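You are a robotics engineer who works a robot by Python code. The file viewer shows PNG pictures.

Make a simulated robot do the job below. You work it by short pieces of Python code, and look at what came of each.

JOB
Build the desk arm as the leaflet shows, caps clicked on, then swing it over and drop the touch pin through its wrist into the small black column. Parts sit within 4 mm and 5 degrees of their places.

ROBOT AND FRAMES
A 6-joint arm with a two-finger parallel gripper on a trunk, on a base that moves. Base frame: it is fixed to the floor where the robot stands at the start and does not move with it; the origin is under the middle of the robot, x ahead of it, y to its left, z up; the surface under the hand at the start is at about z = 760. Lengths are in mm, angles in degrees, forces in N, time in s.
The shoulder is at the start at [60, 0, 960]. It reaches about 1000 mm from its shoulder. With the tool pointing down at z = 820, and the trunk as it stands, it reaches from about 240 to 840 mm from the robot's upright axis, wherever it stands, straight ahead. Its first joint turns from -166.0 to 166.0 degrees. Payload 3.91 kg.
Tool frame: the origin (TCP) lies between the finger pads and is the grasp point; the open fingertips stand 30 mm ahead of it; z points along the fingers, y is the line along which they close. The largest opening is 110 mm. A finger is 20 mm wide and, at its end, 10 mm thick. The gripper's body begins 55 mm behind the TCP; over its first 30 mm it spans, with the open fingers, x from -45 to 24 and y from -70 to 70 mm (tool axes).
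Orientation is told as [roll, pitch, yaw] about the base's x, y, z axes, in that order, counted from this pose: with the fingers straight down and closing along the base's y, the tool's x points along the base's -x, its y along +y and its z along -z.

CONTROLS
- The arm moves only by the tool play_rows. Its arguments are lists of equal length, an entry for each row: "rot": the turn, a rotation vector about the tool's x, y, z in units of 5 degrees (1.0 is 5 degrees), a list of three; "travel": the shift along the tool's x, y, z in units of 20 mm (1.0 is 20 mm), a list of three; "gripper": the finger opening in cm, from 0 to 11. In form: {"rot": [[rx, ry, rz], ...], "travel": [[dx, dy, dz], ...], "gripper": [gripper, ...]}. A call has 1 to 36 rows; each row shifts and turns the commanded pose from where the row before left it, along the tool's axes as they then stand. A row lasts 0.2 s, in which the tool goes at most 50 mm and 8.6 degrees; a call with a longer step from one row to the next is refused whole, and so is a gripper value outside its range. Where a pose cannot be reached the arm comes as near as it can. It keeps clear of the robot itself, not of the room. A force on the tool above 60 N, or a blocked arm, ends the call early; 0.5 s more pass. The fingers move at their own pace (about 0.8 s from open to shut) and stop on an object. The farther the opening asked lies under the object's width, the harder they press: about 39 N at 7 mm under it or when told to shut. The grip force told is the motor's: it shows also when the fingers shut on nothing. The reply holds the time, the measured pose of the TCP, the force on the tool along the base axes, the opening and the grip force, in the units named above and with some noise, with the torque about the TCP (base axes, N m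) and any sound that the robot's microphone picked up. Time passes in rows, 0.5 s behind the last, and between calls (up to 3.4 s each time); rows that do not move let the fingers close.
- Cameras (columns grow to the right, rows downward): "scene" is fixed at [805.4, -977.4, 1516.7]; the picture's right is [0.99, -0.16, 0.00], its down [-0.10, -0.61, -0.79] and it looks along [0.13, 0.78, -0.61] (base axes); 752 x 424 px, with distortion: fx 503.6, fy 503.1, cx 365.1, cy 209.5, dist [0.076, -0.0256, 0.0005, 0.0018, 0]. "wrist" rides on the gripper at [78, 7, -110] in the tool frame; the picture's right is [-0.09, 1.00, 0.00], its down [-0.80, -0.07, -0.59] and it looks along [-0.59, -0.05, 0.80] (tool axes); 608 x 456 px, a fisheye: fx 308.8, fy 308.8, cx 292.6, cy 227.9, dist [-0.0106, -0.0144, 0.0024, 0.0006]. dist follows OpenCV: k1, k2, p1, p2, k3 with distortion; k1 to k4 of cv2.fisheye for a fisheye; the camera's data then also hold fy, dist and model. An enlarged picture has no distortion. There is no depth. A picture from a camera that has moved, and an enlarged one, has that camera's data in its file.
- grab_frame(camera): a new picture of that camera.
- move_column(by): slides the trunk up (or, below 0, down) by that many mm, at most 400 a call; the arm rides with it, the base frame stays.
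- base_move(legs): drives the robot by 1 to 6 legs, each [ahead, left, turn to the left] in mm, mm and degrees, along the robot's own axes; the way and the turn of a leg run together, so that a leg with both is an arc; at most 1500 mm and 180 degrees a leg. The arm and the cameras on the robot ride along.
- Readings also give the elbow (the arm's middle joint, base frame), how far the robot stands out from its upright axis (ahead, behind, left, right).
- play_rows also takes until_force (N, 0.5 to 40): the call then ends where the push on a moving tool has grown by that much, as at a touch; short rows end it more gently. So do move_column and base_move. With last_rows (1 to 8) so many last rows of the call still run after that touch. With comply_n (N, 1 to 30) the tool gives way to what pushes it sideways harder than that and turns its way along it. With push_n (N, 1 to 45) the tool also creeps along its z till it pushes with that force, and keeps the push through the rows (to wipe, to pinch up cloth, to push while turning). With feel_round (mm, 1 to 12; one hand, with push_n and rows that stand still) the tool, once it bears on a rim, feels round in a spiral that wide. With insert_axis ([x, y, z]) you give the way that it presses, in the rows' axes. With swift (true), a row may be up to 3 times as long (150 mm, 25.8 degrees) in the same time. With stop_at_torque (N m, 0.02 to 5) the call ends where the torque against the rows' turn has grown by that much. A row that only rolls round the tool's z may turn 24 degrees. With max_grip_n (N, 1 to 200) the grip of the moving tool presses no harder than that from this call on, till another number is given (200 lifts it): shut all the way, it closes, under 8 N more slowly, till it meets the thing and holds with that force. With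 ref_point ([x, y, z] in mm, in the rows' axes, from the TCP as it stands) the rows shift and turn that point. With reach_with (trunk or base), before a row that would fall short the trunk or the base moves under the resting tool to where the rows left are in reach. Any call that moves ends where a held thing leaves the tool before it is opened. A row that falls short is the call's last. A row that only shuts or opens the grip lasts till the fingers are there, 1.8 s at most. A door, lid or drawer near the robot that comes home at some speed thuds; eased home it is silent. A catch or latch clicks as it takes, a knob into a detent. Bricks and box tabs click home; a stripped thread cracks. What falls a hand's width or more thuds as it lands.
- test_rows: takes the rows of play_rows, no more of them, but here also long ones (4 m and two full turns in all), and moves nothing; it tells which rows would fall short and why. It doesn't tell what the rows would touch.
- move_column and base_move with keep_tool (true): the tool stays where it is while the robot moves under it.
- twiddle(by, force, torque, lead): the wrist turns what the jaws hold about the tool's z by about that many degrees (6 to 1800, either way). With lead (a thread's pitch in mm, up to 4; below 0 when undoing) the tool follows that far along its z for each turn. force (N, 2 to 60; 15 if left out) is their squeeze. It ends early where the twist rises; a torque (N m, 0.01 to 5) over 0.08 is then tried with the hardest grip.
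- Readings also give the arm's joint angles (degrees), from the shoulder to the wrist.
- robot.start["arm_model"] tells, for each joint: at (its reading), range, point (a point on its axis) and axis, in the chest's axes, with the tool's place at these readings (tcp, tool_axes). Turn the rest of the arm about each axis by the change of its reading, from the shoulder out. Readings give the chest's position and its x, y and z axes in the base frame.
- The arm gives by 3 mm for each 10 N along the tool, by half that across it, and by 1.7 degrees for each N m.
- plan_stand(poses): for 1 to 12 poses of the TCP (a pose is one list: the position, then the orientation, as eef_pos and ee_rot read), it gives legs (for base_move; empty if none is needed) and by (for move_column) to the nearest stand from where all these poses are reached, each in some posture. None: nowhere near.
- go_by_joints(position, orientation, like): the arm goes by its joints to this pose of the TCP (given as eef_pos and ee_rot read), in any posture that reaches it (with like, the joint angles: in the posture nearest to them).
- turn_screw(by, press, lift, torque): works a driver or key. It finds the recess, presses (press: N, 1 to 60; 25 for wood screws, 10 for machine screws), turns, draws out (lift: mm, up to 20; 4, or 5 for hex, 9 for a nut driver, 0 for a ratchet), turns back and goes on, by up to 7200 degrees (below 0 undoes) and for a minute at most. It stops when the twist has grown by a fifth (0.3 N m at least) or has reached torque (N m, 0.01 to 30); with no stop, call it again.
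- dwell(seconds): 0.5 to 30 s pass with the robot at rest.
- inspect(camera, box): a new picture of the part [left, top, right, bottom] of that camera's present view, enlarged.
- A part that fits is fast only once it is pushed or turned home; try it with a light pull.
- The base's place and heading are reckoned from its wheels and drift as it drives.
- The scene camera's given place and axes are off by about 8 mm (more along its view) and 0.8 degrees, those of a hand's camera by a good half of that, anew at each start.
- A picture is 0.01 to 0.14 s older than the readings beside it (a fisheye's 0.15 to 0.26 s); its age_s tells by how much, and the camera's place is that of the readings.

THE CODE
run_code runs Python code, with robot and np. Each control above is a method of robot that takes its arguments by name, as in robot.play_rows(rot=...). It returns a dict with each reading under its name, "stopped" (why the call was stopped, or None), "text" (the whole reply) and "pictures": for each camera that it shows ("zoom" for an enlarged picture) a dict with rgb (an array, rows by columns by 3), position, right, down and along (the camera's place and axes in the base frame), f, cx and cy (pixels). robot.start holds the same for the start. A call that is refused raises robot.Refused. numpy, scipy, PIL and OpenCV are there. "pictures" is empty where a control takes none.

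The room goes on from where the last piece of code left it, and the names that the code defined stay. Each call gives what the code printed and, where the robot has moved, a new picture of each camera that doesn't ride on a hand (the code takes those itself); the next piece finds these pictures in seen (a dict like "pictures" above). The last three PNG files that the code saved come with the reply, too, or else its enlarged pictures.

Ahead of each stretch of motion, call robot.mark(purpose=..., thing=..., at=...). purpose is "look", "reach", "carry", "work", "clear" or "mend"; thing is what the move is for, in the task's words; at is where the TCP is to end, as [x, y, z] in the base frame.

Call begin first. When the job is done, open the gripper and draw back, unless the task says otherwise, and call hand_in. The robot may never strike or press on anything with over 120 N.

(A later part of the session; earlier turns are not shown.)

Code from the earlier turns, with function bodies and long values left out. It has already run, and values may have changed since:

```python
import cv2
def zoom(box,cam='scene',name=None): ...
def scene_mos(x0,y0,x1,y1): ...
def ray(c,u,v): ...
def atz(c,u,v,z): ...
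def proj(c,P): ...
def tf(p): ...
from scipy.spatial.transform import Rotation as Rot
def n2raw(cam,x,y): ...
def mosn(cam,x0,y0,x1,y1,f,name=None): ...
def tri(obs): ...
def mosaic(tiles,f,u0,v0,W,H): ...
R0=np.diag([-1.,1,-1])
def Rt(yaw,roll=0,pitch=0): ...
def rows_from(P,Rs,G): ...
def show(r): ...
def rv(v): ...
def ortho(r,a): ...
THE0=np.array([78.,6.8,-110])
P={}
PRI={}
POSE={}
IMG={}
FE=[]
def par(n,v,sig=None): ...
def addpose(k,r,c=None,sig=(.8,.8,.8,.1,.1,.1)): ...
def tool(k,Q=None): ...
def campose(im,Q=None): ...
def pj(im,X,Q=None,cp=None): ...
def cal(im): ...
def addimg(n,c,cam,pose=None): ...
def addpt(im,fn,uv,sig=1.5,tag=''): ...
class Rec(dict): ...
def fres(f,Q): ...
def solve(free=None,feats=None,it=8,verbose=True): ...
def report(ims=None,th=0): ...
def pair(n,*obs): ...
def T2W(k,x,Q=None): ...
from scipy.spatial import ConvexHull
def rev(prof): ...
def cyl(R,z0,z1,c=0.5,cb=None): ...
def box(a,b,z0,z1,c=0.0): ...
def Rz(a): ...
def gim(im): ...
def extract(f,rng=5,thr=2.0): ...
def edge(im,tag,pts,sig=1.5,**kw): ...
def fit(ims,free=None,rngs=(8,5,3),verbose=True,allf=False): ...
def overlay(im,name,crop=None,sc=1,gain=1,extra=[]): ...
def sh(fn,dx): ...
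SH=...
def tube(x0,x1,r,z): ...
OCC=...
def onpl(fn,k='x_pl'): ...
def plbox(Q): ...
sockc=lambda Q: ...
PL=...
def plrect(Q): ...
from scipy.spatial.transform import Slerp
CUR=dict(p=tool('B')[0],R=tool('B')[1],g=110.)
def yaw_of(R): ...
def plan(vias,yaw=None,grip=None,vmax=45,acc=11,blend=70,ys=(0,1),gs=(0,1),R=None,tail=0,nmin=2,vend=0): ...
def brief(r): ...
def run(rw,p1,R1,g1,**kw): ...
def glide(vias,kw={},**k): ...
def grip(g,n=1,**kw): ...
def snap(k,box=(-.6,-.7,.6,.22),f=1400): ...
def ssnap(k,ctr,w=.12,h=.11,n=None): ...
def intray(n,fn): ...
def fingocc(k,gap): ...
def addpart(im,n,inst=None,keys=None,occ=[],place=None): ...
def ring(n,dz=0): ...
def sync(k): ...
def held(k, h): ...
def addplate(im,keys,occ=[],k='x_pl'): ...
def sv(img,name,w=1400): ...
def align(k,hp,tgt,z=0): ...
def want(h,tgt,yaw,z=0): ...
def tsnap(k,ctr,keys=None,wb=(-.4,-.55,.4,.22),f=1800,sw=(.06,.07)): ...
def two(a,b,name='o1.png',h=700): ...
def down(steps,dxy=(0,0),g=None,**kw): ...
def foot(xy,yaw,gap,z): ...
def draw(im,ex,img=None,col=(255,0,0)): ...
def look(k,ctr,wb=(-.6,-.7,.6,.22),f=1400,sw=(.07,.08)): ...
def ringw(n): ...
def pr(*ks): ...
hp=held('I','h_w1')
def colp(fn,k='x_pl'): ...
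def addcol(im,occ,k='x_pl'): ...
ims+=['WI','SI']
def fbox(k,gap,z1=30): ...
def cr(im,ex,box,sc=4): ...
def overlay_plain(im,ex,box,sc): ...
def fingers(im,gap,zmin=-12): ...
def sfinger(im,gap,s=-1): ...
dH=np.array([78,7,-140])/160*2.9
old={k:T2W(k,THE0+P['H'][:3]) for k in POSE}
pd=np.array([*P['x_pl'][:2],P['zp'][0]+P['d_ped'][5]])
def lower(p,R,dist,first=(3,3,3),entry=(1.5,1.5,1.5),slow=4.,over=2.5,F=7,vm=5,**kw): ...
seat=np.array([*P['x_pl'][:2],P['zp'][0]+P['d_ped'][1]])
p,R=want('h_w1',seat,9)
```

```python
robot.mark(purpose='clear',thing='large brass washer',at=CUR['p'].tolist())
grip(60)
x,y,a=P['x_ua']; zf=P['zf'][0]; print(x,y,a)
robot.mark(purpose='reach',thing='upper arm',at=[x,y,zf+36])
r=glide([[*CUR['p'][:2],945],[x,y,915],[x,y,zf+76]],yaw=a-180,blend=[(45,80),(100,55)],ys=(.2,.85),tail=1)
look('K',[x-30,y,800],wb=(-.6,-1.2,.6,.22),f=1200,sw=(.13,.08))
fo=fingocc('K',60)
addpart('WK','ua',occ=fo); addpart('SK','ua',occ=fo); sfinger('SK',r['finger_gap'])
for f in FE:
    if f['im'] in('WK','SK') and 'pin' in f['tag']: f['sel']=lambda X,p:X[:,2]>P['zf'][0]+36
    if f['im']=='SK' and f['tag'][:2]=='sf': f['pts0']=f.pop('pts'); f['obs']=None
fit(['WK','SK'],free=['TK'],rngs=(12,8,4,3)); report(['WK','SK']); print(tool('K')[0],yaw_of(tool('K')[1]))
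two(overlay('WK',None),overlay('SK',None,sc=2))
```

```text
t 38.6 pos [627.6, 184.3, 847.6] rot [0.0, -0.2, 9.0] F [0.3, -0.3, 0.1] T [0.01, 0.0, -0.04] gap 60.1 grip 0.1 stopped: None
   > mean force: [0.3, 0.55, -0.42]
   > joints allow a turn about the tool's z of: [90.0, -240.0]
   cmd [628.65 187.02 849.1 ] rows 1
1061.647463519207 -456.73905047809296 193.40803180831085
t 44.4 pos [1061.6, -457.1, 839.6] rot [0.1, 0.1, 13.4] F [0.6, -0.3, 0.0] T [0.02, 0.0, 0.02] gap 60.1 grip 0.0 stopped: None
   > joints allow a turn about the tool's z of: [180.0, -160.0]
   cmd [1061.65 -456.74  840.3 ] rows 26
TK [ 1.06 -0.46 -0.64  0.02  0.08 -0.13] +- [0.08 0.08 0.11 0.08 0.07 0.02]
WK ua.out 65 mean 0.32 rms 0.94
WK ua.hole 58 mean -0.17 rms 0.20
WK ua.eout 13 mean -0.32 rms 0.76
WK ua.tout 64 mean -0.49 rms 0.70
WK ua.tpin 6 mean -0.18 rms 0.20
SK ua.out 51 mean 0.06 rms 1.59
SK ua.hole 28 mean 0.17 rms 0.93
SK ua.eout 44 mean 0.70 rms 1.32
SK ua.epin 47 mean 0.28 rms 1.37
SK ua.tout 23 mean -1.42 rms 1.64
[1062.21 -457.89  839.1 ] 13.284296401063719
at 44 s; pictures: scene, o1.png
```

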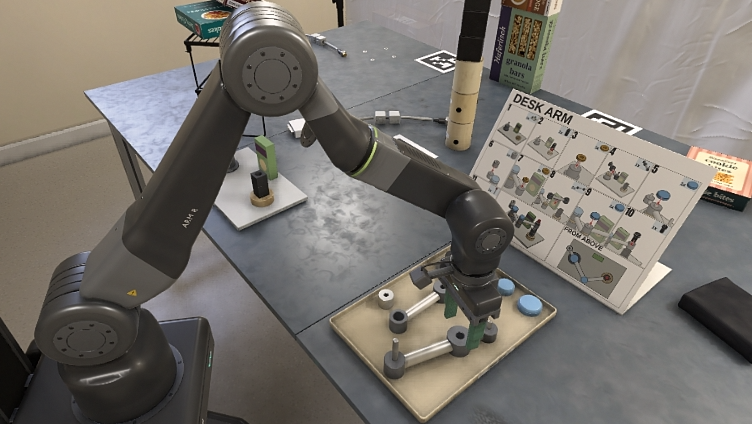

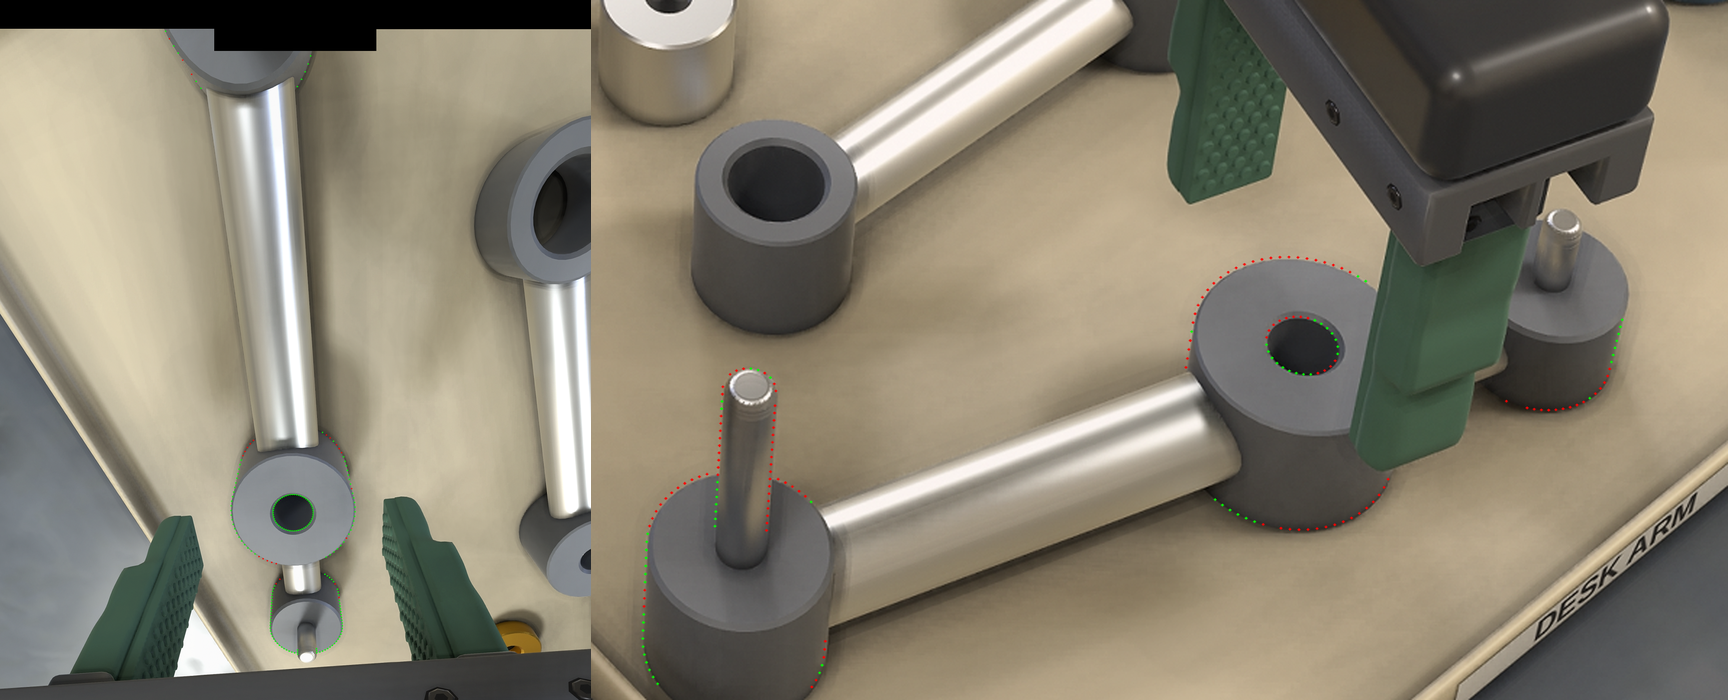

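```python
def shift(a,b,X,w=40):
    out=[]
    uvs=[pj(i,X)[0] if isinstance(i,str) else None for i in(a,b)]
    A=IMG[a];B=IMG[b]; ua=np.round(uvs[0]).astype(int); ub=ua-[A['cx'],A['cy']]+[B['cx'],B['cy']]
    ga=cv2.getRectSubPix(A['rgb'].mean(2).astype(np.float32),(2*w,2*w),tuple(map(float,ua))); gb=cv2.getRectSubPix(B['rgb'].mean(2).astype(np.float32),(2*w,2*w),tuple(map(float,ub)))
    wm=np.eye(2,3,dtype=np.float32); cc,wm=cv2.findTransformECC(ga,gb,wm,cv2.MOTION_TRANSLATION,(3,100,1e-5),None,3)
    return wm[:,2],round(cc,3)
Xf=intray('fa',lambda Q:np.array([[115,0,25.]]))(P); Xe=intray('ua',lambda Q:np.array([[125,0,70.]]))(P)
print('TR0-TR1',shift('TR0','TR1',Xf),shift('TR0','TR1',Xe)); print('TR0-SK',shift('TR0','SK',Xf),shift('TR0','SK',Xe))
for i,(w_,h_) in enumerate([(.04,.04),(.11,.06),(.06,.05),(.11,.06)]):
    ssnap('K',Xf[0],w_,h_,n='tmp'); print(w_,shift('TR0','tmp',Xf))
Xp=onpl(lambda Q:np.array([[0,0,5.]]))(P); print('BS0-SI',shift('BS0','SI',Xp+[0,-20,0],30),'BS0-SJ',shift('BS0','SJ',Xp+[0,-20,0],30))
for b in([340,290,465,360],[360,295,440,340],[380,300,420,340]):
    z=zoom(b); print(b,z['f'],z['cx'],z['cy'],z['rgb'].shape,z['position'],z['along'])
```

```text
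TR0-TR1 (array([0.09, 0.02], dtype=float32), 0.999) (array([0.01, 0.1 ], dtype=float32), 0.996)
TR0-SK (array([0.06, 1.14], dtype=float32), 0.988) (array([0.95, 1.68], dtype=float32), 0.946)
0.04 (array([0.09, 1.38], dtype=float32), 0.985)
0.11 (array([-0.35,  1.09], dtype=float32), 0.981)
0.06 (array([0.03, 1.21], dtype=float32), 0.988)
0.11 (array([-0.35,  1.1 ], dtype=float32), 0.981)
BS0-SI (array([0.51, 0.89], dtype=float32), 0.942) BS0-SJ (array([0.8 , 1.07], dtype=float32), 0.927)
[340, 290, 465, 360] 3045.8 151.5 -484.3 (421, 752, 3) [ 805.4 -977.4 1516.7] [ 0.13  0.78 -0.61]
[360, 295, 440, 340] 4736.2 49.6 -801.2 (421, 752, 3) [ 805.4 -977.4 1516.7] [ 0.13  0.78 -0.61]
[380, 300, 420, 340] 5342.6 7.9 -957.6 (421, 752, 3) [ 805.4 -977.4 1516.7] [ 0.13  0.78 -0.61]
at 44 s; pictures: 249_zoom.png, 250_zoom.png, 251_zoom.png
```

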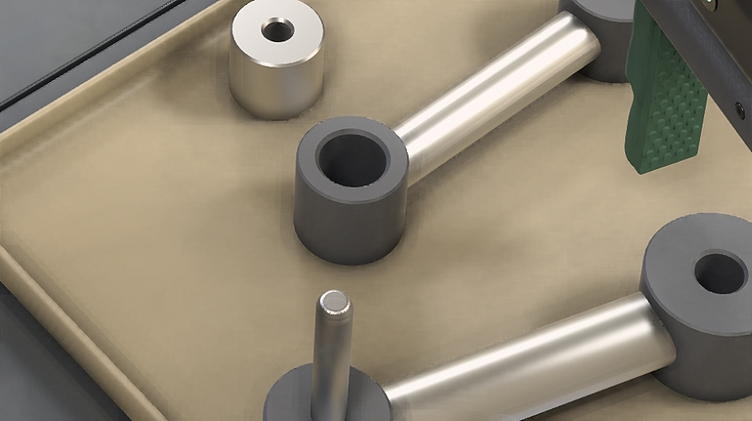

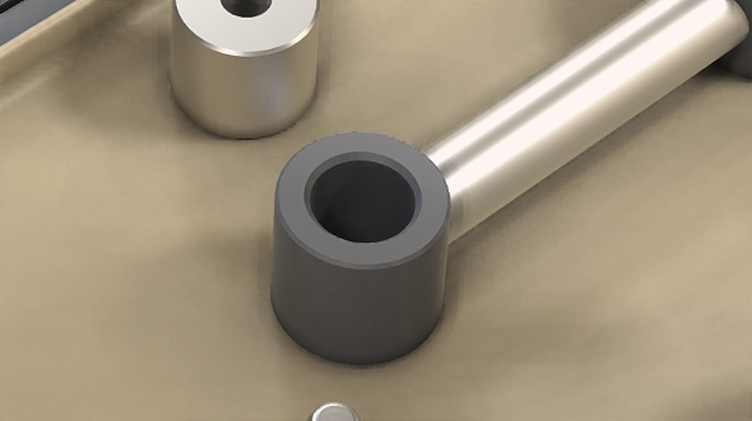

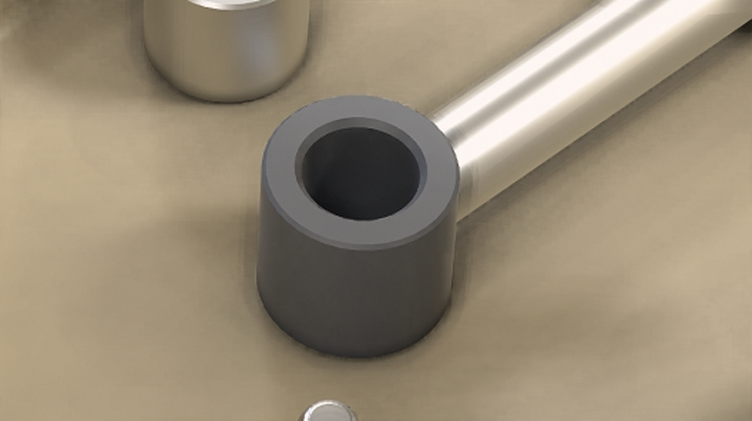

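```python
def pj(im,X,Q=None,cp=None):
    Q=Q or P
    p,R=cp or campose(im,Q); c=IMG[im]; q=(np.atleast_2d(X)-p)@R
    uv=q[:,:2]/q[:,2:]*c['f']+[c['cx'],c['cy']]
    return uv+Q['O'+im] if 'O'+im in Q else uv
_ssnap=ssnap
def ssnap(k,ctr,w=.12,h=.11,n=None):
    im=_ssnap(k,ctr,w,h,n); par('O'+im,[0.3,1.],[1.,1.]); return im
for im in['SC','SE','SF','SH','SI','SK']: par('O'+im,[0,0.5],[1.,1.])
ims+=['WK','SK']; fit(ims,rngs=(3,3),verbose=False); pr('S','H','zf','zp','x_pl','x_ua','Lu','Lf','d_u1','d_u2','d_u3','d_sock','TK',*[k for k in P if k[0]=='O']); report(['WK','SK'])
Lu,Lf,D=P['Lu'][0],P['Lf'][0],P['d_sock'][0]
al=np.degrees(np.arccos((Lu**2+D**2-Lf**2)/(2*Lu*D))); print('upper arm angle',al,'heading',P['x_pl'][2]-al)
sync('K'); x,y,a=P['x_ua']; zf=P['zf'][0]; print(CUR['p'])
r=glide([[x,y,zf+62],[x,y,zf+36]],R=Rt(a-180),vmax=14,acc=7,blend=6)
r=grip(35,2); assert 39<r['finger_gap']<46
snap('L',(-.6,-1.0,.6,.22),1200); ssnap('L',[x-30,y,800],.13,.08)
two(IMG['WL']['rgb'],IMG['SL']['rgb'],h=560)
```

```text
S [ 2.23 -3.12 -5.33 -0.2  -0.11 -0.06] +- [0.99 1.13 1.24 0.04 0.03 0.06]
H [ 2.63  2.17 -4.39 -0.21  0.26  0.24] +- [0.21 0.19 0.37 0.04 0.05 0.06]
zf [764.5] +- [0.49]
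zp [773.57] +- [0.57]
x_pl [627.46 186.76 -60.18] +- [0.65 0.7  0.07]
x_ua [1061.44 -456.51  193.44] +- [0.45 0.47 0.07]
Lu [125.19  60.14] +- [0.22 0.13]
Lf [115.26] +- [0.2]
d_u1 [17.92 31.98  4.95 81.07] +- [0.05 0.21 0.03 0.26]
d_u2 [21.97 32.26  7.17] +- [0.05 0.14 0.03]
d_u3 [15.95 23.9   3.97 41.6 ] +- [0.05 0.21 0.08 0.38]
d_sock [189.9    0.    27.85  20.17  28.55  -0.07] +- [  0.27 316.23   0.05   0.14   0.08   0.17]
TK [ 0.83 -0.25 -0.48  0.05  0.05 -0.11] +- [0.46 0.49 0.43 0.08 0.09 0.05]
OSC [ 0.05 -0.08] +- [0.27 0.37]
OSE [-0.17  0.56] +- [0.29 0.28]
OSF [0.45 0.74] +- [0.3  0.33]
OSH [0.67 0.27] +- [0.36 0.58]
OSI [0.21 1.22] +- [0.22 0.3 ]
OSK [0.86 1.42] +- [0.19 0.24]
WK ua.out 65 mean 0.32 rms 0.93
WK ua.hole 58 mean -0.07 rms 0.12
WK ua.eout 14 mean 0.00 rms 0.68
WK ua.tout 64 mean -0.22 rms 0.56
WK ua.tpin 6 mean -0.04 rms 0.08
SK ua.out 52 mean -0.17 rms 0.71
SK ua.hole 28 mean 0.20 rms 0.35
SK ua.eout 43 mean -0.02 rms 0.53
SK ua.epin 47 mean 0.09 rms 0.75
SK ua.tout 24 mean -0.17 rms 1.00
upper arm angle 36.03268653464315 heading -96.20994766959149
[1061.98 -457.68  839.26]
t 45.9 pos [1061.3, -457.1, 800.1] rot [0.1, 0.2, 13.4] F [-0.5, -0.7, 0.4] T [-0.01, 0.0, 0.0] gap 60.1 grip 0.1 stopped: None
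   > joints allow a turn about the tool's z of: [180.0, -160.0]
   cmd [1061.44 -456.51  800.5 ] rows 6
t 47.1 pos [1061.0, -457.1, 800.6] rot [-0.1, -0.3, 13.4] F [1.2, 0.3, -0.2] T [-0.04, 0.14, -0.03] gap 43.4 grip 32.0 stopped: None
   > mean force: [0.17, 0.1, 0.17]
   > joints allow a turn about the tool's z of: [180.0, -160.0]
   cmd [1061.44 -456.51  800.5 ] rows 2
at 47 s; pictures: scene, o1.png
```

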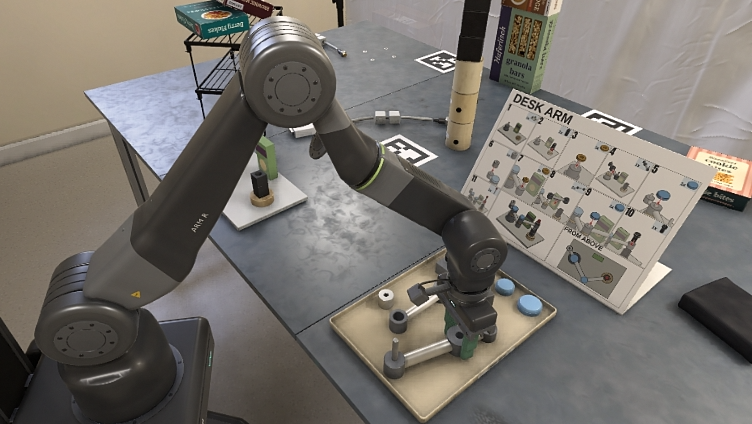

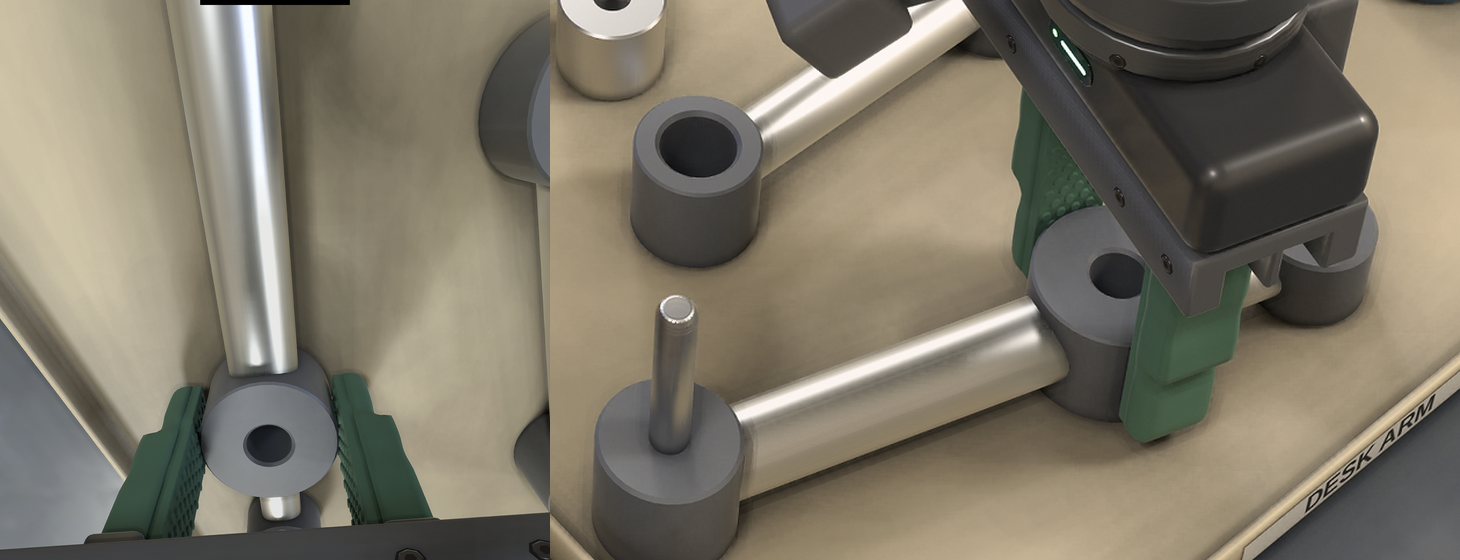

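```python
pd=np.array([*P['x_pl'][:2],P['zp'][0]+P['d_ped'][5]]); UAH=P['x_pl'][2]-al; yawU=UAH+180
robot.mark(purpose='carry',thing='upper arm',at=[pd[0],pd[1],864])
CUR['g']=25.
r=glide([[x,y,935],[pd[0],pd[1],950],[pd[0],pd[1],pd[2]+36+10]],yaw=yawU,blend=[(90,110),(80,30)],ys=(.18,.85),acc=9,tail=2)
look('M',pd+[0,-40,-10],wb=(-.75,-.85,.75,.22),f=1300,sw=(.08,.09))
par('h_ua',[0,0,-36,0,0,180],[2,.5,2,3,3,3])
hp=held('M','h_ua'); fo=fingocc('M',r['finger_gap'])
def uaocc(pl): return [pl(SH['ua'][k]) for k in('out','eout','tout','epin','tpin')]+[pl(o) for o in OCC['ua'][:2]]
co=uaocc(hp)
w1p=lambda fn:onpl(lambda Q:fn(Q)+[0,0,Q['d_ped'][1]])
for im in('WM','SM'):
    addpart(im,'ua','hua',occ=fo,place=hp); addplate(im,['rect' if im[0]=='W' else 'plate','ped','flange','pin'],fo+co+[w1p(SH['w1']['out']),colp(SH['col']['out'])])
two(overlay('WM',None),overlay('SM',None,sc=2))
```

```text
t 53.6 pos [625.7, 187.2, 914.6] rot [0.0, 0.2, 84.1] F [-0.6, 0.4, -2.0] T [0.04, 0.0, -0.01] gap 43.4 grip 32.2 stopped: None
   > mean force: [-0.21, -0.02, -1.47]
   > joints allow a turn about the tool's z of: [170.0, -170.0]
   cmd [627.46 186.76 915.56] rows 28
at 54 s; pictures: scene, o1.png
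```

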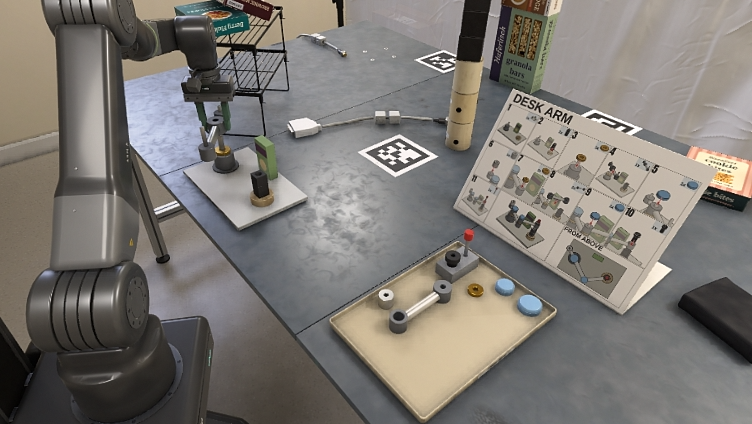

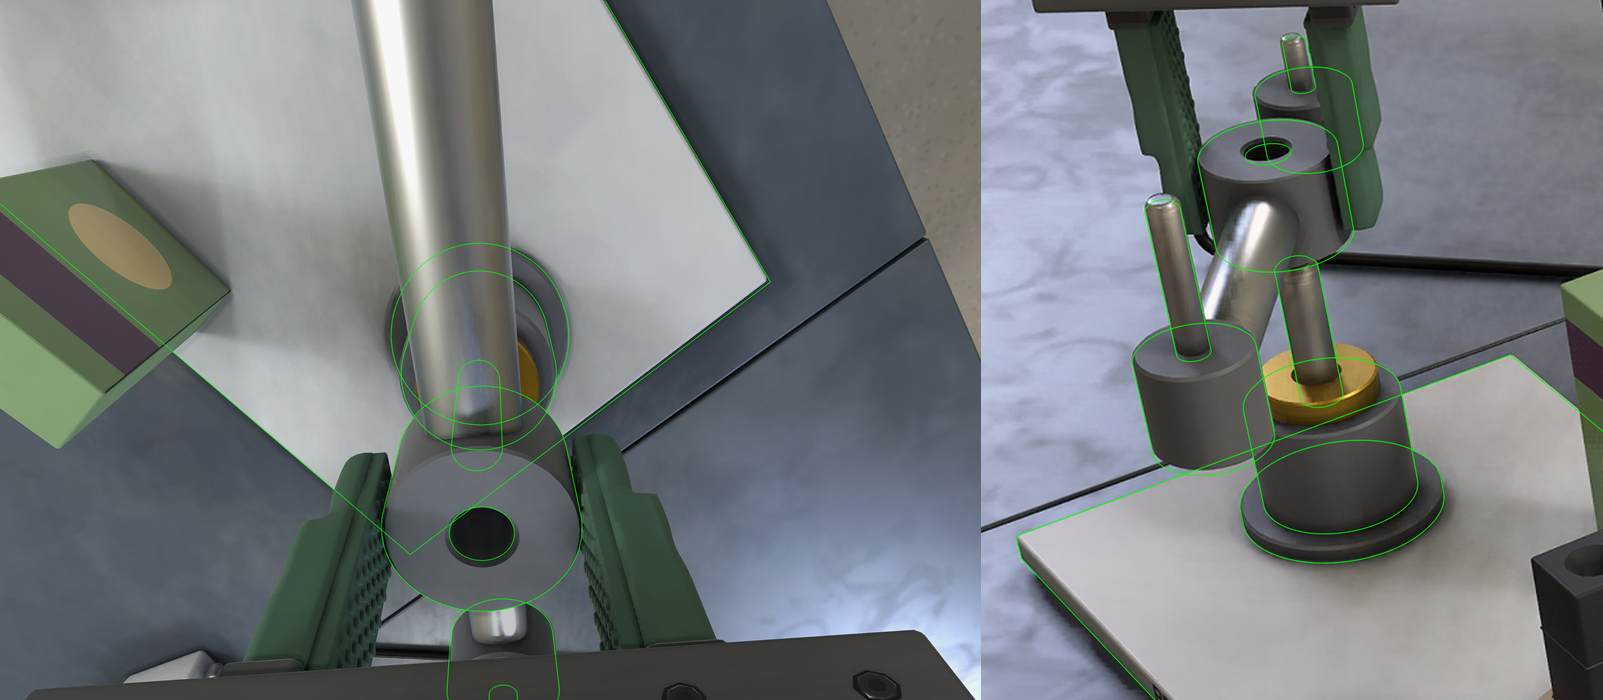

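```python
par('d_g',[100.8,69.8,55,24,99],[3,3,3,3,3])
addplate('BS0',['green']); addplate('WM',['green'],fo); addplate('WE',['green'],fingocc('E',27.2))
for f in FE:
    if f['im']=='WM' and f['tag'] in('hua.eout','hua.epin','hua.tpin'): f['sel']=lambda X,p:X[:,2]<0
    if f['im']=='SM' and f['tag'] in('hua.epin','hua.tpin'): f['sel']=lambda X,p:X[:,2]>CUR['p'][2]-36+35
    if f['im']=='SM' and f['tag'] in('hua.tout',): f['occ']+=[hp(SH['ua']['out'])]
    if f['im']=='SM' and f['tag'] in('hua.out',): f['occ']+=[hp(SH['ua']['epin'])]
    if f['im']=='SM' and f['tag']=='pl.pin': f['occ']=co+fo; f['sel']=lambda X,p:X[:,2]>P['zp'][0]+58
    if f['im']=='SM' and f['tag']=='pl.plate': f['occ']+=[[(390,150),(480,150),(480,560),(390,560)]]
for im in('WM','SM'): edge(im,'w1p.out',w1p(SH['w1']['out']),occ=fo+co+[onpl(PL['pin'])])
fit(['WM','SM','BS0','WE'],free=['TM','h_ua','d_g','OSM'],rngs=(10,6,4,3))
ims+=['WM','SM']; fit(ims,rngs=(3,3),verbose=False); pr('H','x_pl','zp','TM','h_ua','d_g','OSM'); report(['WM','SM'])
pd=np.array([*P['x_pl'][:2],P['zp'][0]+P['d_ped'][5]]); dl=align('M',hp,pd)
two(overlay('WM',None),overlay('SM',None,sc=2))
```

```text
TM [-0.45  0.78  0.03 -0.1   0.05 -0.02] +- [0.1  0.14 0.13 0.06 0.04 0.05]
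h_ua [  0.22   0.05 -36.1   -0.02   0.21 180.29] +- [0.11 0.05 0.15 0.11 0.08 0.06]
d_g [101.09  69.51  55.85  23.78 100.01] +- [0.07 0.08 0.09 0.15 0.19]
OSM [0.14 0.22] +- [0.17 0.19]
H [ 2.47  2.1  -4.21 -0.22  0.28  0.22] +- [0.19 0.17 0.36 0.04 0.04 0.05]
x_pl [627.62 186.66 -60.16] +- [0.54 0.58 0.06]
zp [773.57] +- [0.53]
TM [-0.31  0.46  0.03 -0.05  0.03 -0.  ] +- [0.55 0.58 0.41 0.07 0.06 0.06]
h_ua [  0.18   0.05 -35.98   0.     0.21 180.31] +- [0.17 0.06 0.34 0.12 0.09 0.08]
d_g [101.09  69.44  55.8   23.72  99.91] +- [0.15 0.12 0.12 0.16 0.23]
OSM [0.22 0.32] +- [0.21 0.25]
WM hua.out 30 mean 0.58 rms 0.87
WM hua.hole 74 mean -0.00 rms 0.09
WM hua.tout 18 mean 0.11 rms 0.25
WM pl.rect 16 mean 0.77 rms 1.43
WM pl.ped 38 mean 0.10 rms 0.84
WM pl.flange 36 mean -0.24 rms 1.26
SM hua.out 19 mean -0.25 rms 0.85
SM hua.hole 11 mean 0.72 rms 0.90
SM hua.eout 54 mean 0.05 rms 0.29
SM hua.epin 36 mean -0.10 rms 0.14
SM hua.tout 9 mean -0.18 rms 0.22
SM hua.tpin 5 mean -0.11 rms 1.17
SM pl.plate 18 mean 0.50 rms 0.62
SM pl.ped 55 mean -0.22 rms 1.07
SM pl.flange 54 mean -0.41 rms 1.22
SM pl.pin 23 mean 0.02 rms 0.07
WM pl.green 50 mean 0.11 rms 0.50
WM w1p.out 20 mean 0.10 rms 1.34
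SM w1p.out 33 mean 0.25 rms 0.49
tcp [625.46 187.55 914.69] yaw 83.95 tool tilt [0.03 0.14] 
part [625.41 187.65 878.7 ] lean deg [0.06 0.35] heading -95.74 
target [627.62 186.66 869.56] delta [ 2.22 -0.99 -9.14]
at 54 s; pictures: o1.png
```

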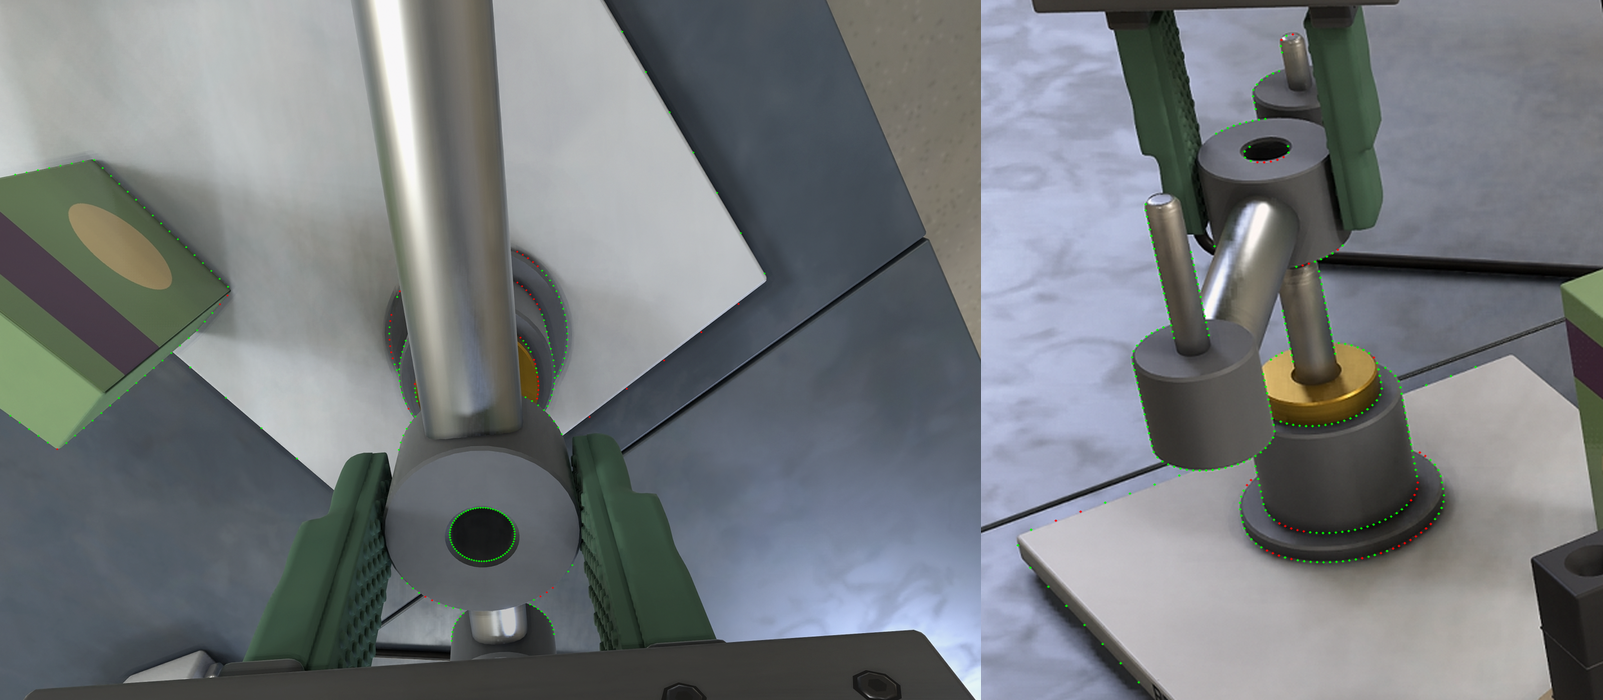

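```python
sync('M'); seat=np.array([*P['x_pl'][:2],P['zp'][0]+P['d_ped'][1]+P['d_w1'][1]])
p,R=want('h_ua',seat,UAH-(P['h_ua'][5])); print(p,yaw_of(R))
r=lower(p,R,CUR['p'][2]-p[2],first=(2.2,2.2,2.2),entry=(1.5,1.5,1.5,2))
snap('N',(-.6,-.7,.6,.22),1300); ssnap('N',seat+[0,-40,20],.08,.08)
two(IMG['WN']['rgb'],IMG['SN']['rgb'],h=600)
```

```text
[627.65 186.48 864.02] 83.4835463966035
t 57.5 pos [628.1, 186.5, 863.7] rot [0.0, -0.1, 83.5] F [-2.8, -0.3, 3.3] T [0.12, 0.06, 0.0] gap 43.4 grip 31.8 stopped: None
   > joints allow a turn about the tool's z of: [170.0, -170.0]
   cmd [627.65 186.48 861.52] rows 19
   rows 19 expected z 864.0175956377404
at 58 s; pictures: scene, o1.png
```

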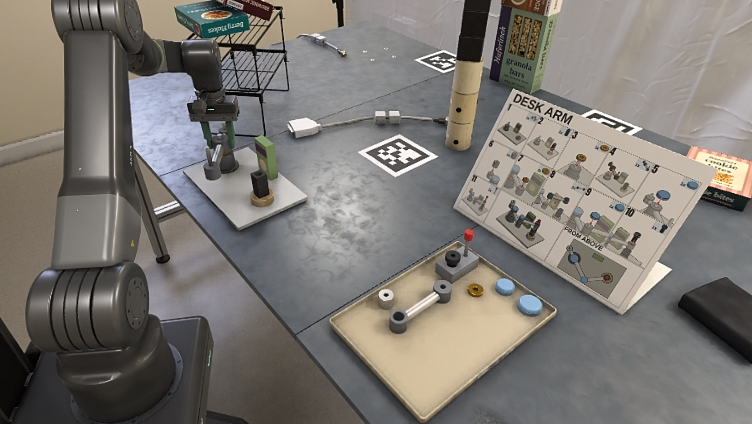

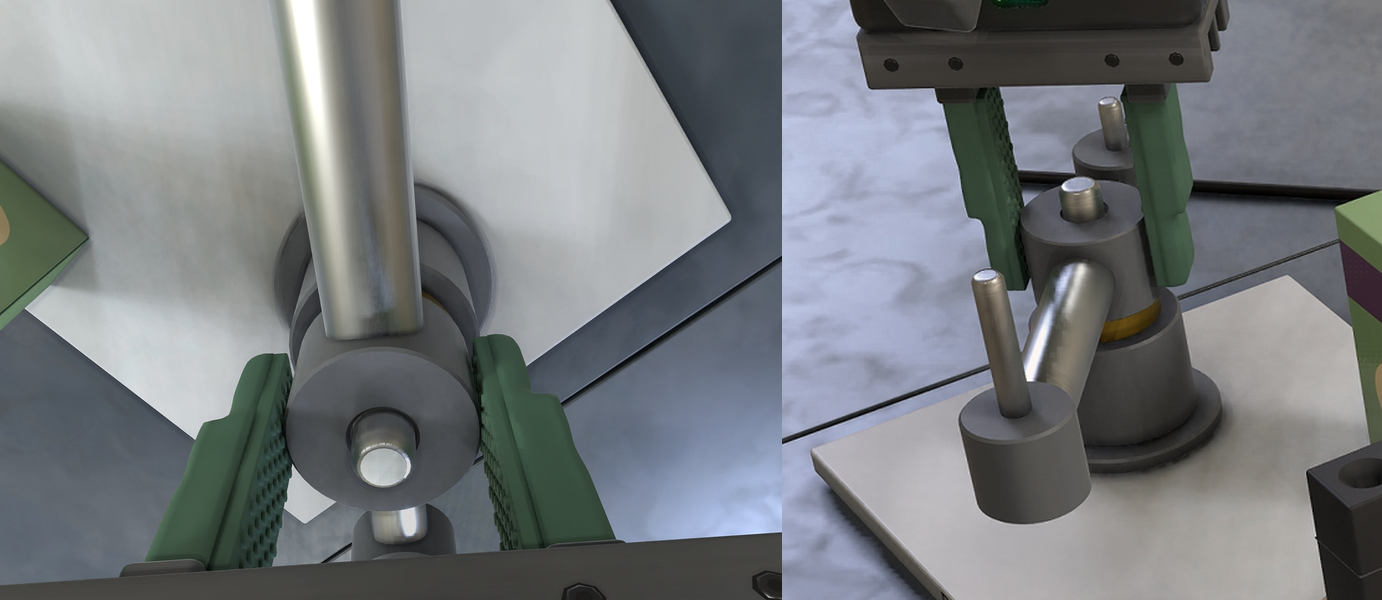

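```python
c=cal('TR0'); cw=cal('WB')
tc,e=tri([(c,822,126),(cw,1358,1075)]); print(tc,e)
tc2,e=tri([(c,60,594),(cw,665,128)]); print(tc2,e)
zr=(tc[2]+tc2[2])/2
def tfr(p): return tf(np.r_[p[:2],0])[:2]
for nm,uv in dict(farA=(1000,235),farB=(1300,445),rightA=(1300,603),rightB=(900,922),leftA=(300,440),leftB=(700,190),nearA=(200,755),nearB=(500,1055)).items(): print(nm,tfr(atz(c,*uv,zr)))
for n in['cb','cs','wt','w2','sl','pin','fa']: print(n,P['x_'+n],tfr(P['x_'+n]))
ex=[]
for n,yaw,gap,h in[('wt',-45,44,8),('cb',-15,55,3),('cs',-15,48,3),('w2',-15,44,1)]: ex+=foot(P['x_'+n],yaw,gap,P['zf'][0]+h)
ex2=[]
for n,yaw,gap,h in[('wt',-45,44,8),('cb',-15,55,3),('cs',-15,48,3)]: ex2+=foot(P['x_'+n],yaw,gap,zr)
img=draw('TR0',ex); img=draw('TR0',ex2,img,(0,0,255)); sv(img[200:700,280:1450],'o1.png')
```

```text
[1141.58 -199.17  775.8 ] [0.2249668827110937, 0.22496688271083934]
[ 843.61 -370.51  775.88] [0.33429161268774643, 0.3342916126877941]
farA [ 894.44 -821.74]
farB [ 893.45 -947.28]
rightA [ 838.95 -986.43]
rightB [ 658.32 -983.88]
leftA [ 643.43 -740.79]
leftB [ 829.63 -739.27]
nearA [ 542.09 -816.98]
nearB [ 544.48 -943.53]
cb [1221.7  -390.99] [ 862.53 -949.46]
cs [1193.74 -338.87] [ 864.37 -890.34]
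wt [ 954.67 -339.04] [ 657.25 -770.95]
w2 [1134.92 -336.33] [ 814.7  -858.74]
sl [1102.07 -279.79] [ 814.53 -793.35]
pin [1136.78 -259.97] [ 854.5  -793.53]
fa [1065.62 -338.84  210.15] [ 753.43 -826.26]
at 58 s; pictures: o1.png
```

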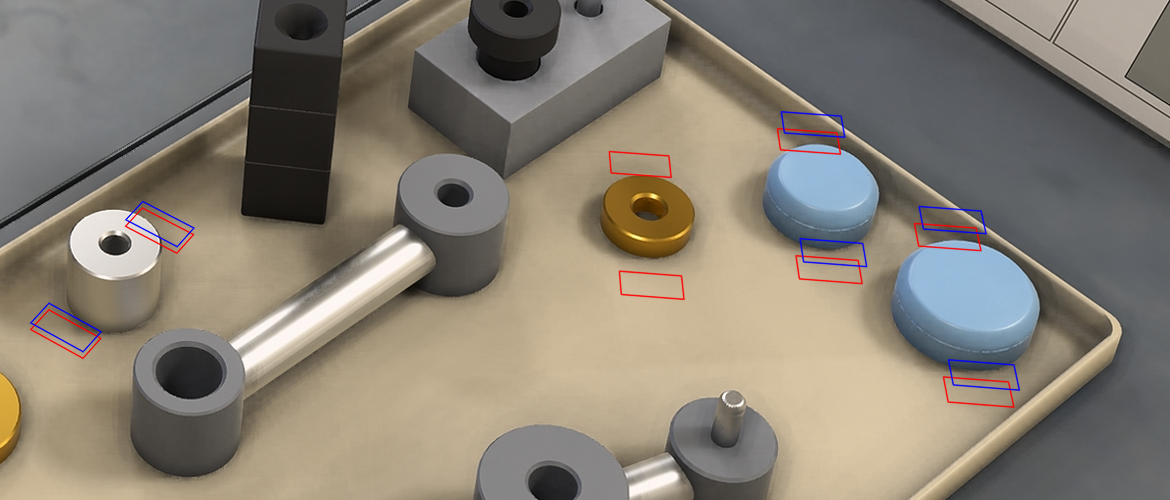

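```python
robot.mark(purpose='clear',thing='upper arm',at=CUR['p'].tolist())
grip(56)
yawC=-6.5; off=Rz(yawC)@[-5,0,0]; zf=P['zf'][0]
x,y=P['x_cb']+off[:2]
robot.mark(purpose='reach',thing='large blue cap',at=[x,y,zf+33])
r=glide([[*CUR['p'][:2],970],[x,y,930],[x,y,zf+57]],yaw=yawC,grip=50,gs=(.3,.35),blend=[(55,80),(90,70)],ys=(.2,.85),tail=1)
look('O',[x,y,790],wb=(-.6,-.7,.6,.22),f=1400,sw=(.08,.08))
fo=fingocc('O',50)
for im in('WO','SO'):
    for n in('cb','cs'): addpart(im,n,occ=fo)
addpart('WO','w2',occ=fo)
fit(['WO','SO'],free=['TO','OSO'],rngs=(12,8,4,3)); report(['WO','SO']); print(tool('O')[0],yaw_of(tool('O')[1]))
def footw(xy,yaw,gap,z): return [np.array([[x,s*(gap/2+y),0] for x in(-10.8,10.8) for y in(0,10)])@Rz(yaw).T+[xy[0],xy[1],z] for s in(-1,1)]
img=draw('WO',footw([x,y],yawC,50,zf+3),overlay('WO',None)); img=draw('WO',footw([x,y],yawC,50,zr),img,(0,0,255))
two(img,overlay('SO',None,sc=2),h=800)
```

```text
t 59.1 pos [628.6, 185.0, 863.7] rot [0.0, 0.0, 83.5] F [0.1, -1.0, 0.0] T [-0.01, 0.02, 0.02] gap 56.5 grip 0.0 stopped: None
   > mean force: [-1.27, 0.13, -0.37]
   > joints allow a turn about the tool's z of: [170.0, -170.0]
   cmd [627.65 186.48 861.52] rows 1
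t 65.5 pos [1216.4, -391.2, 822.4] rot [0.0, -0.2, -6.5] F [-0.2, 0.1, 0.4] T [-0.04, 0.01, 0.0] gap 50.3 grip 0.0 stopped: None
   > joints allow a turn about the tool's z of: [150.0, -180.0]
   cmd [1216.74 -390.43  821.73] rows 28
TO [ 0.57 -1.75  0.55  0.   -0.01 -0.13] +- [0.12 0.1  0.09 0.1  0.11 0.06]
OSO [-0.02  1.13] +- [0.23 0.24]
WO cb.out 90 mean 0.39 rms 0.86
WO cs.out 90 mean 0.11 rms 0.65
SO cb.out 59 mean -0.34 rms 0.82
SO cs.out 70 mean -0.62 rms 1.06
[1217.15 -392.54  822.5 ] -6.628574577117828
at 66 s; pictures: scene, o1.png
```

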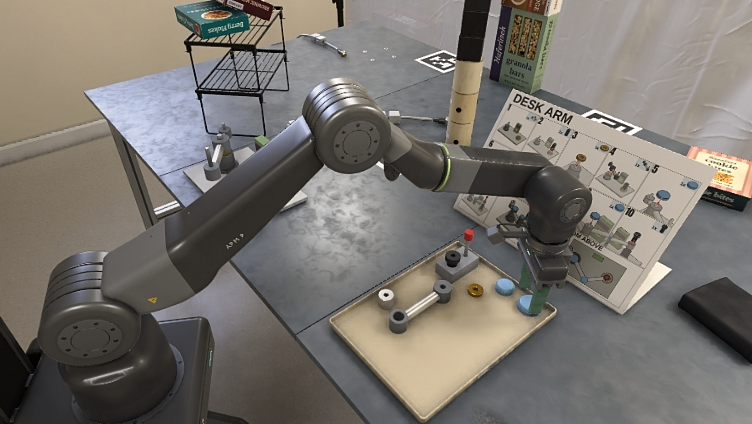

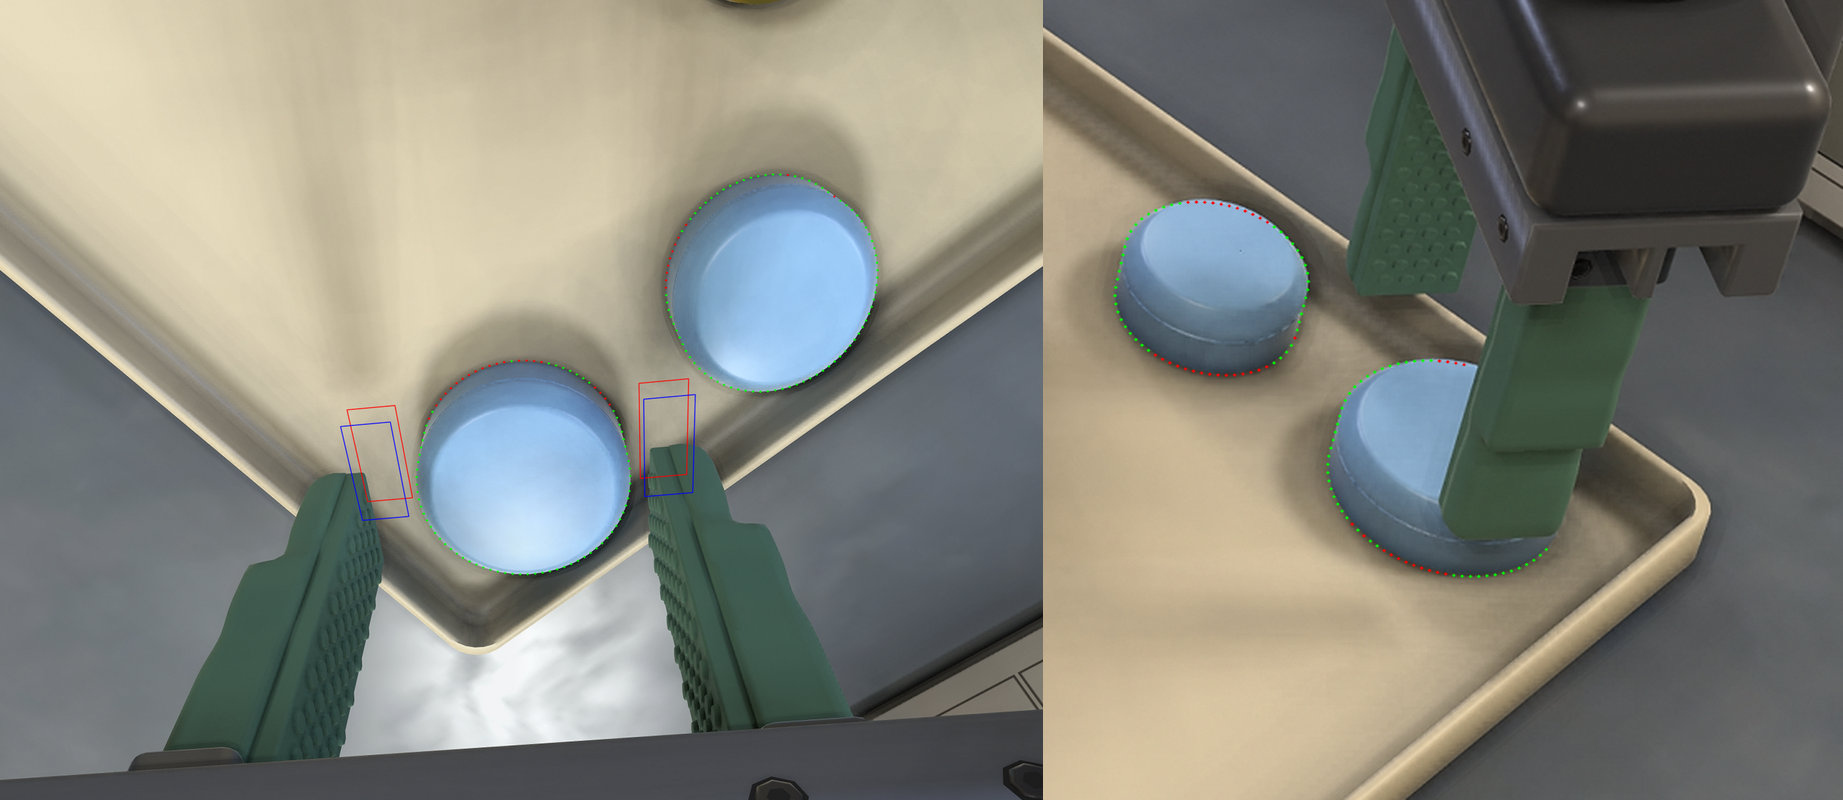

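```python
par('cap',[8.5,13,1.2,3.5],[2,2,1,1.5])
def capfn(n): return lambda Q:rev([(Q[n][0]-.6,0),(Q[n][0],.6),(Q[n][0],Q['cap'][0]),(Q[n][0]-Q['cap'][2],Q['cap'][1]),(Q[n][0]-Q['cap'][3],Q[n][1])])
SH['cb']=dict(out=capfn('d_cb')); SH['cs']=dict(out=capfn('d_cs'))
for f in FE:
    if 'pts' in f and f['tag'] in('cb.out','cs.out'): n=f['tag'][:2]; f['pts']=intray(n,SH[n]['out'])
ims+=['WO','SO']; fit(ims,rngs=(3,3),verbose=False); pr('cap','d_cb','d_cs','x_cb','x_cs','zf','TO','H'); report(['WO','SO'])
ex=[intray('cs',lambda Q:rev([(Q['d_cs'][0],Q['cap'][0])]))(P)]
two(overlay_plain('WO',[],(1050,260,1450,660),2),overlay_plain('SO',ex,(30,100,180,250),5),h=700); print(tool('O')[0])
```

```text
cap [11.58 14.78  1.94  3.5 ] +- [0.28 0.33 0.24 1.5 ]
d_cb [21.95 14.67] +- [  0.06 316.23]
d_cs [17.99 14.52] +- [  0.05 316.23]
x_cb [1221.72 -390.66] +- [0.51 0.45]
x_cs [1193.67 -338.44] +- [0.48 0.42]
zf [764.57] +- [0.46]
TO [ 0.28 -1.42  1.49  0.01 -0.01 -0.06] +- [0.5  0.46 0.42 0.11 0.12 0.1 ]
H [ 2.43  2.05 -4.16 -0.23  0.28  0.21] +- [0.19 0.17 0.34 0.04 0.04 0.05]
WO cb.out 77 mean 0.77 rms 1.69
WO cs.out 75 mean 0.57 rms 1.74
SO cb.out 58 mean -0.65 rms 0.99
SO cs.out 70 mean -0.63 rms 1.10
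WO w2.out 1 mean 1.35 rms 1.35
[1216.86 -392.22  823.44]
at 66 s; pictures: o1.png
```

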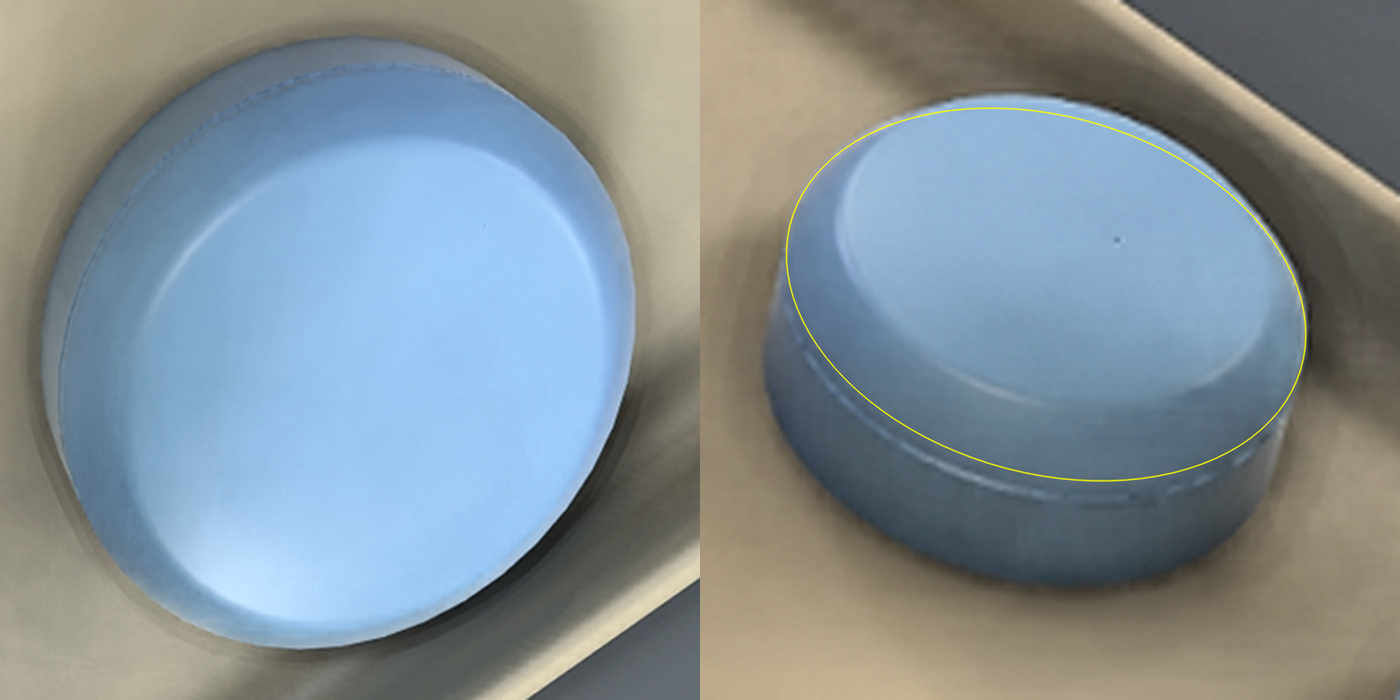

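```python
par('cap',[9.4,13,1.3,3.2],[.3,.5,.5,.5]); par('d_cb',[22,15.2],[.3,.7]); par('d_cs',[18,15.2],[.3,.7])
fit(ims,rngs=(4,3,3),verbose=False); pr('cap','d_cb','d_cs','x_cb','x_cs','zf','TO','H'); report(['WO','SO'])
sync('O'); print(CUR['p']); zf=P['zf'][0]; x,y=P['x_cb']+off[:2]
r=glide([[x,y,zf+48],[x,y,zf+31.6]],R=Rt(yawC),vmax=5,acc=4,blend=3,kw=dict(until_force=4))
snap('P',(-.5,-.6,.6,.22),1400); ssnap('P',[x,y,780],.06,.06)
two(IMG['WP']['rgb'],IMG['SP']['rgb'],h=560)
```

```text
cap [ 9.61 13.08  1.38  2.71] +- [0.23 0.41 0.21 0.24]
d_cb [21.97 15.65] +- [0.05 0.32]
d_cs [18.09 15.42] +- [0.05 0.32]
x_cb [1221.75 -390.65] +- [0.5  0.45]
x_cs [1193.75 -338.38] +- [0.48 0.42]
zf [764.56] +- [0.46]
TO [ 0.24 -1.41  1.43  0.01 -0.   -0.09] +- [0.5  0.46 0.43 0.11 0.12 0.1 ]
H [ 2.44  2.05 -4.17 -0.23  0.29  0.21] +- [0.19 0.17 0.34 0.04 0.04 0.05]
WO cb.out 79 mean 0.42 rms 1.34
WO cs.out 82 mean 0.17 rms 1.31
SO cb.out 58 mean -0.89 rms 1.33
SO cs.out 69 mean -0.75 rms 1.26
WO w2.out 1 mean 2.17 rms 2.17
[1216.82 -392.2   823.39]
t 67.3 pos [1215.5, -391.0, 794.9] rot [0.0, -0.2, -6.5] F [0.1, -0.5, 0.9] T [0.01, 0.0, 0.0] gap 50.3 grip 0.0 stopped: None
   > joints allow a turn about the tool's z of: [150.0, -180.0]
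   cmd [1216.78 -390.08  796.16] rows 7
at 67 s; pictures: scene, o1.png
```

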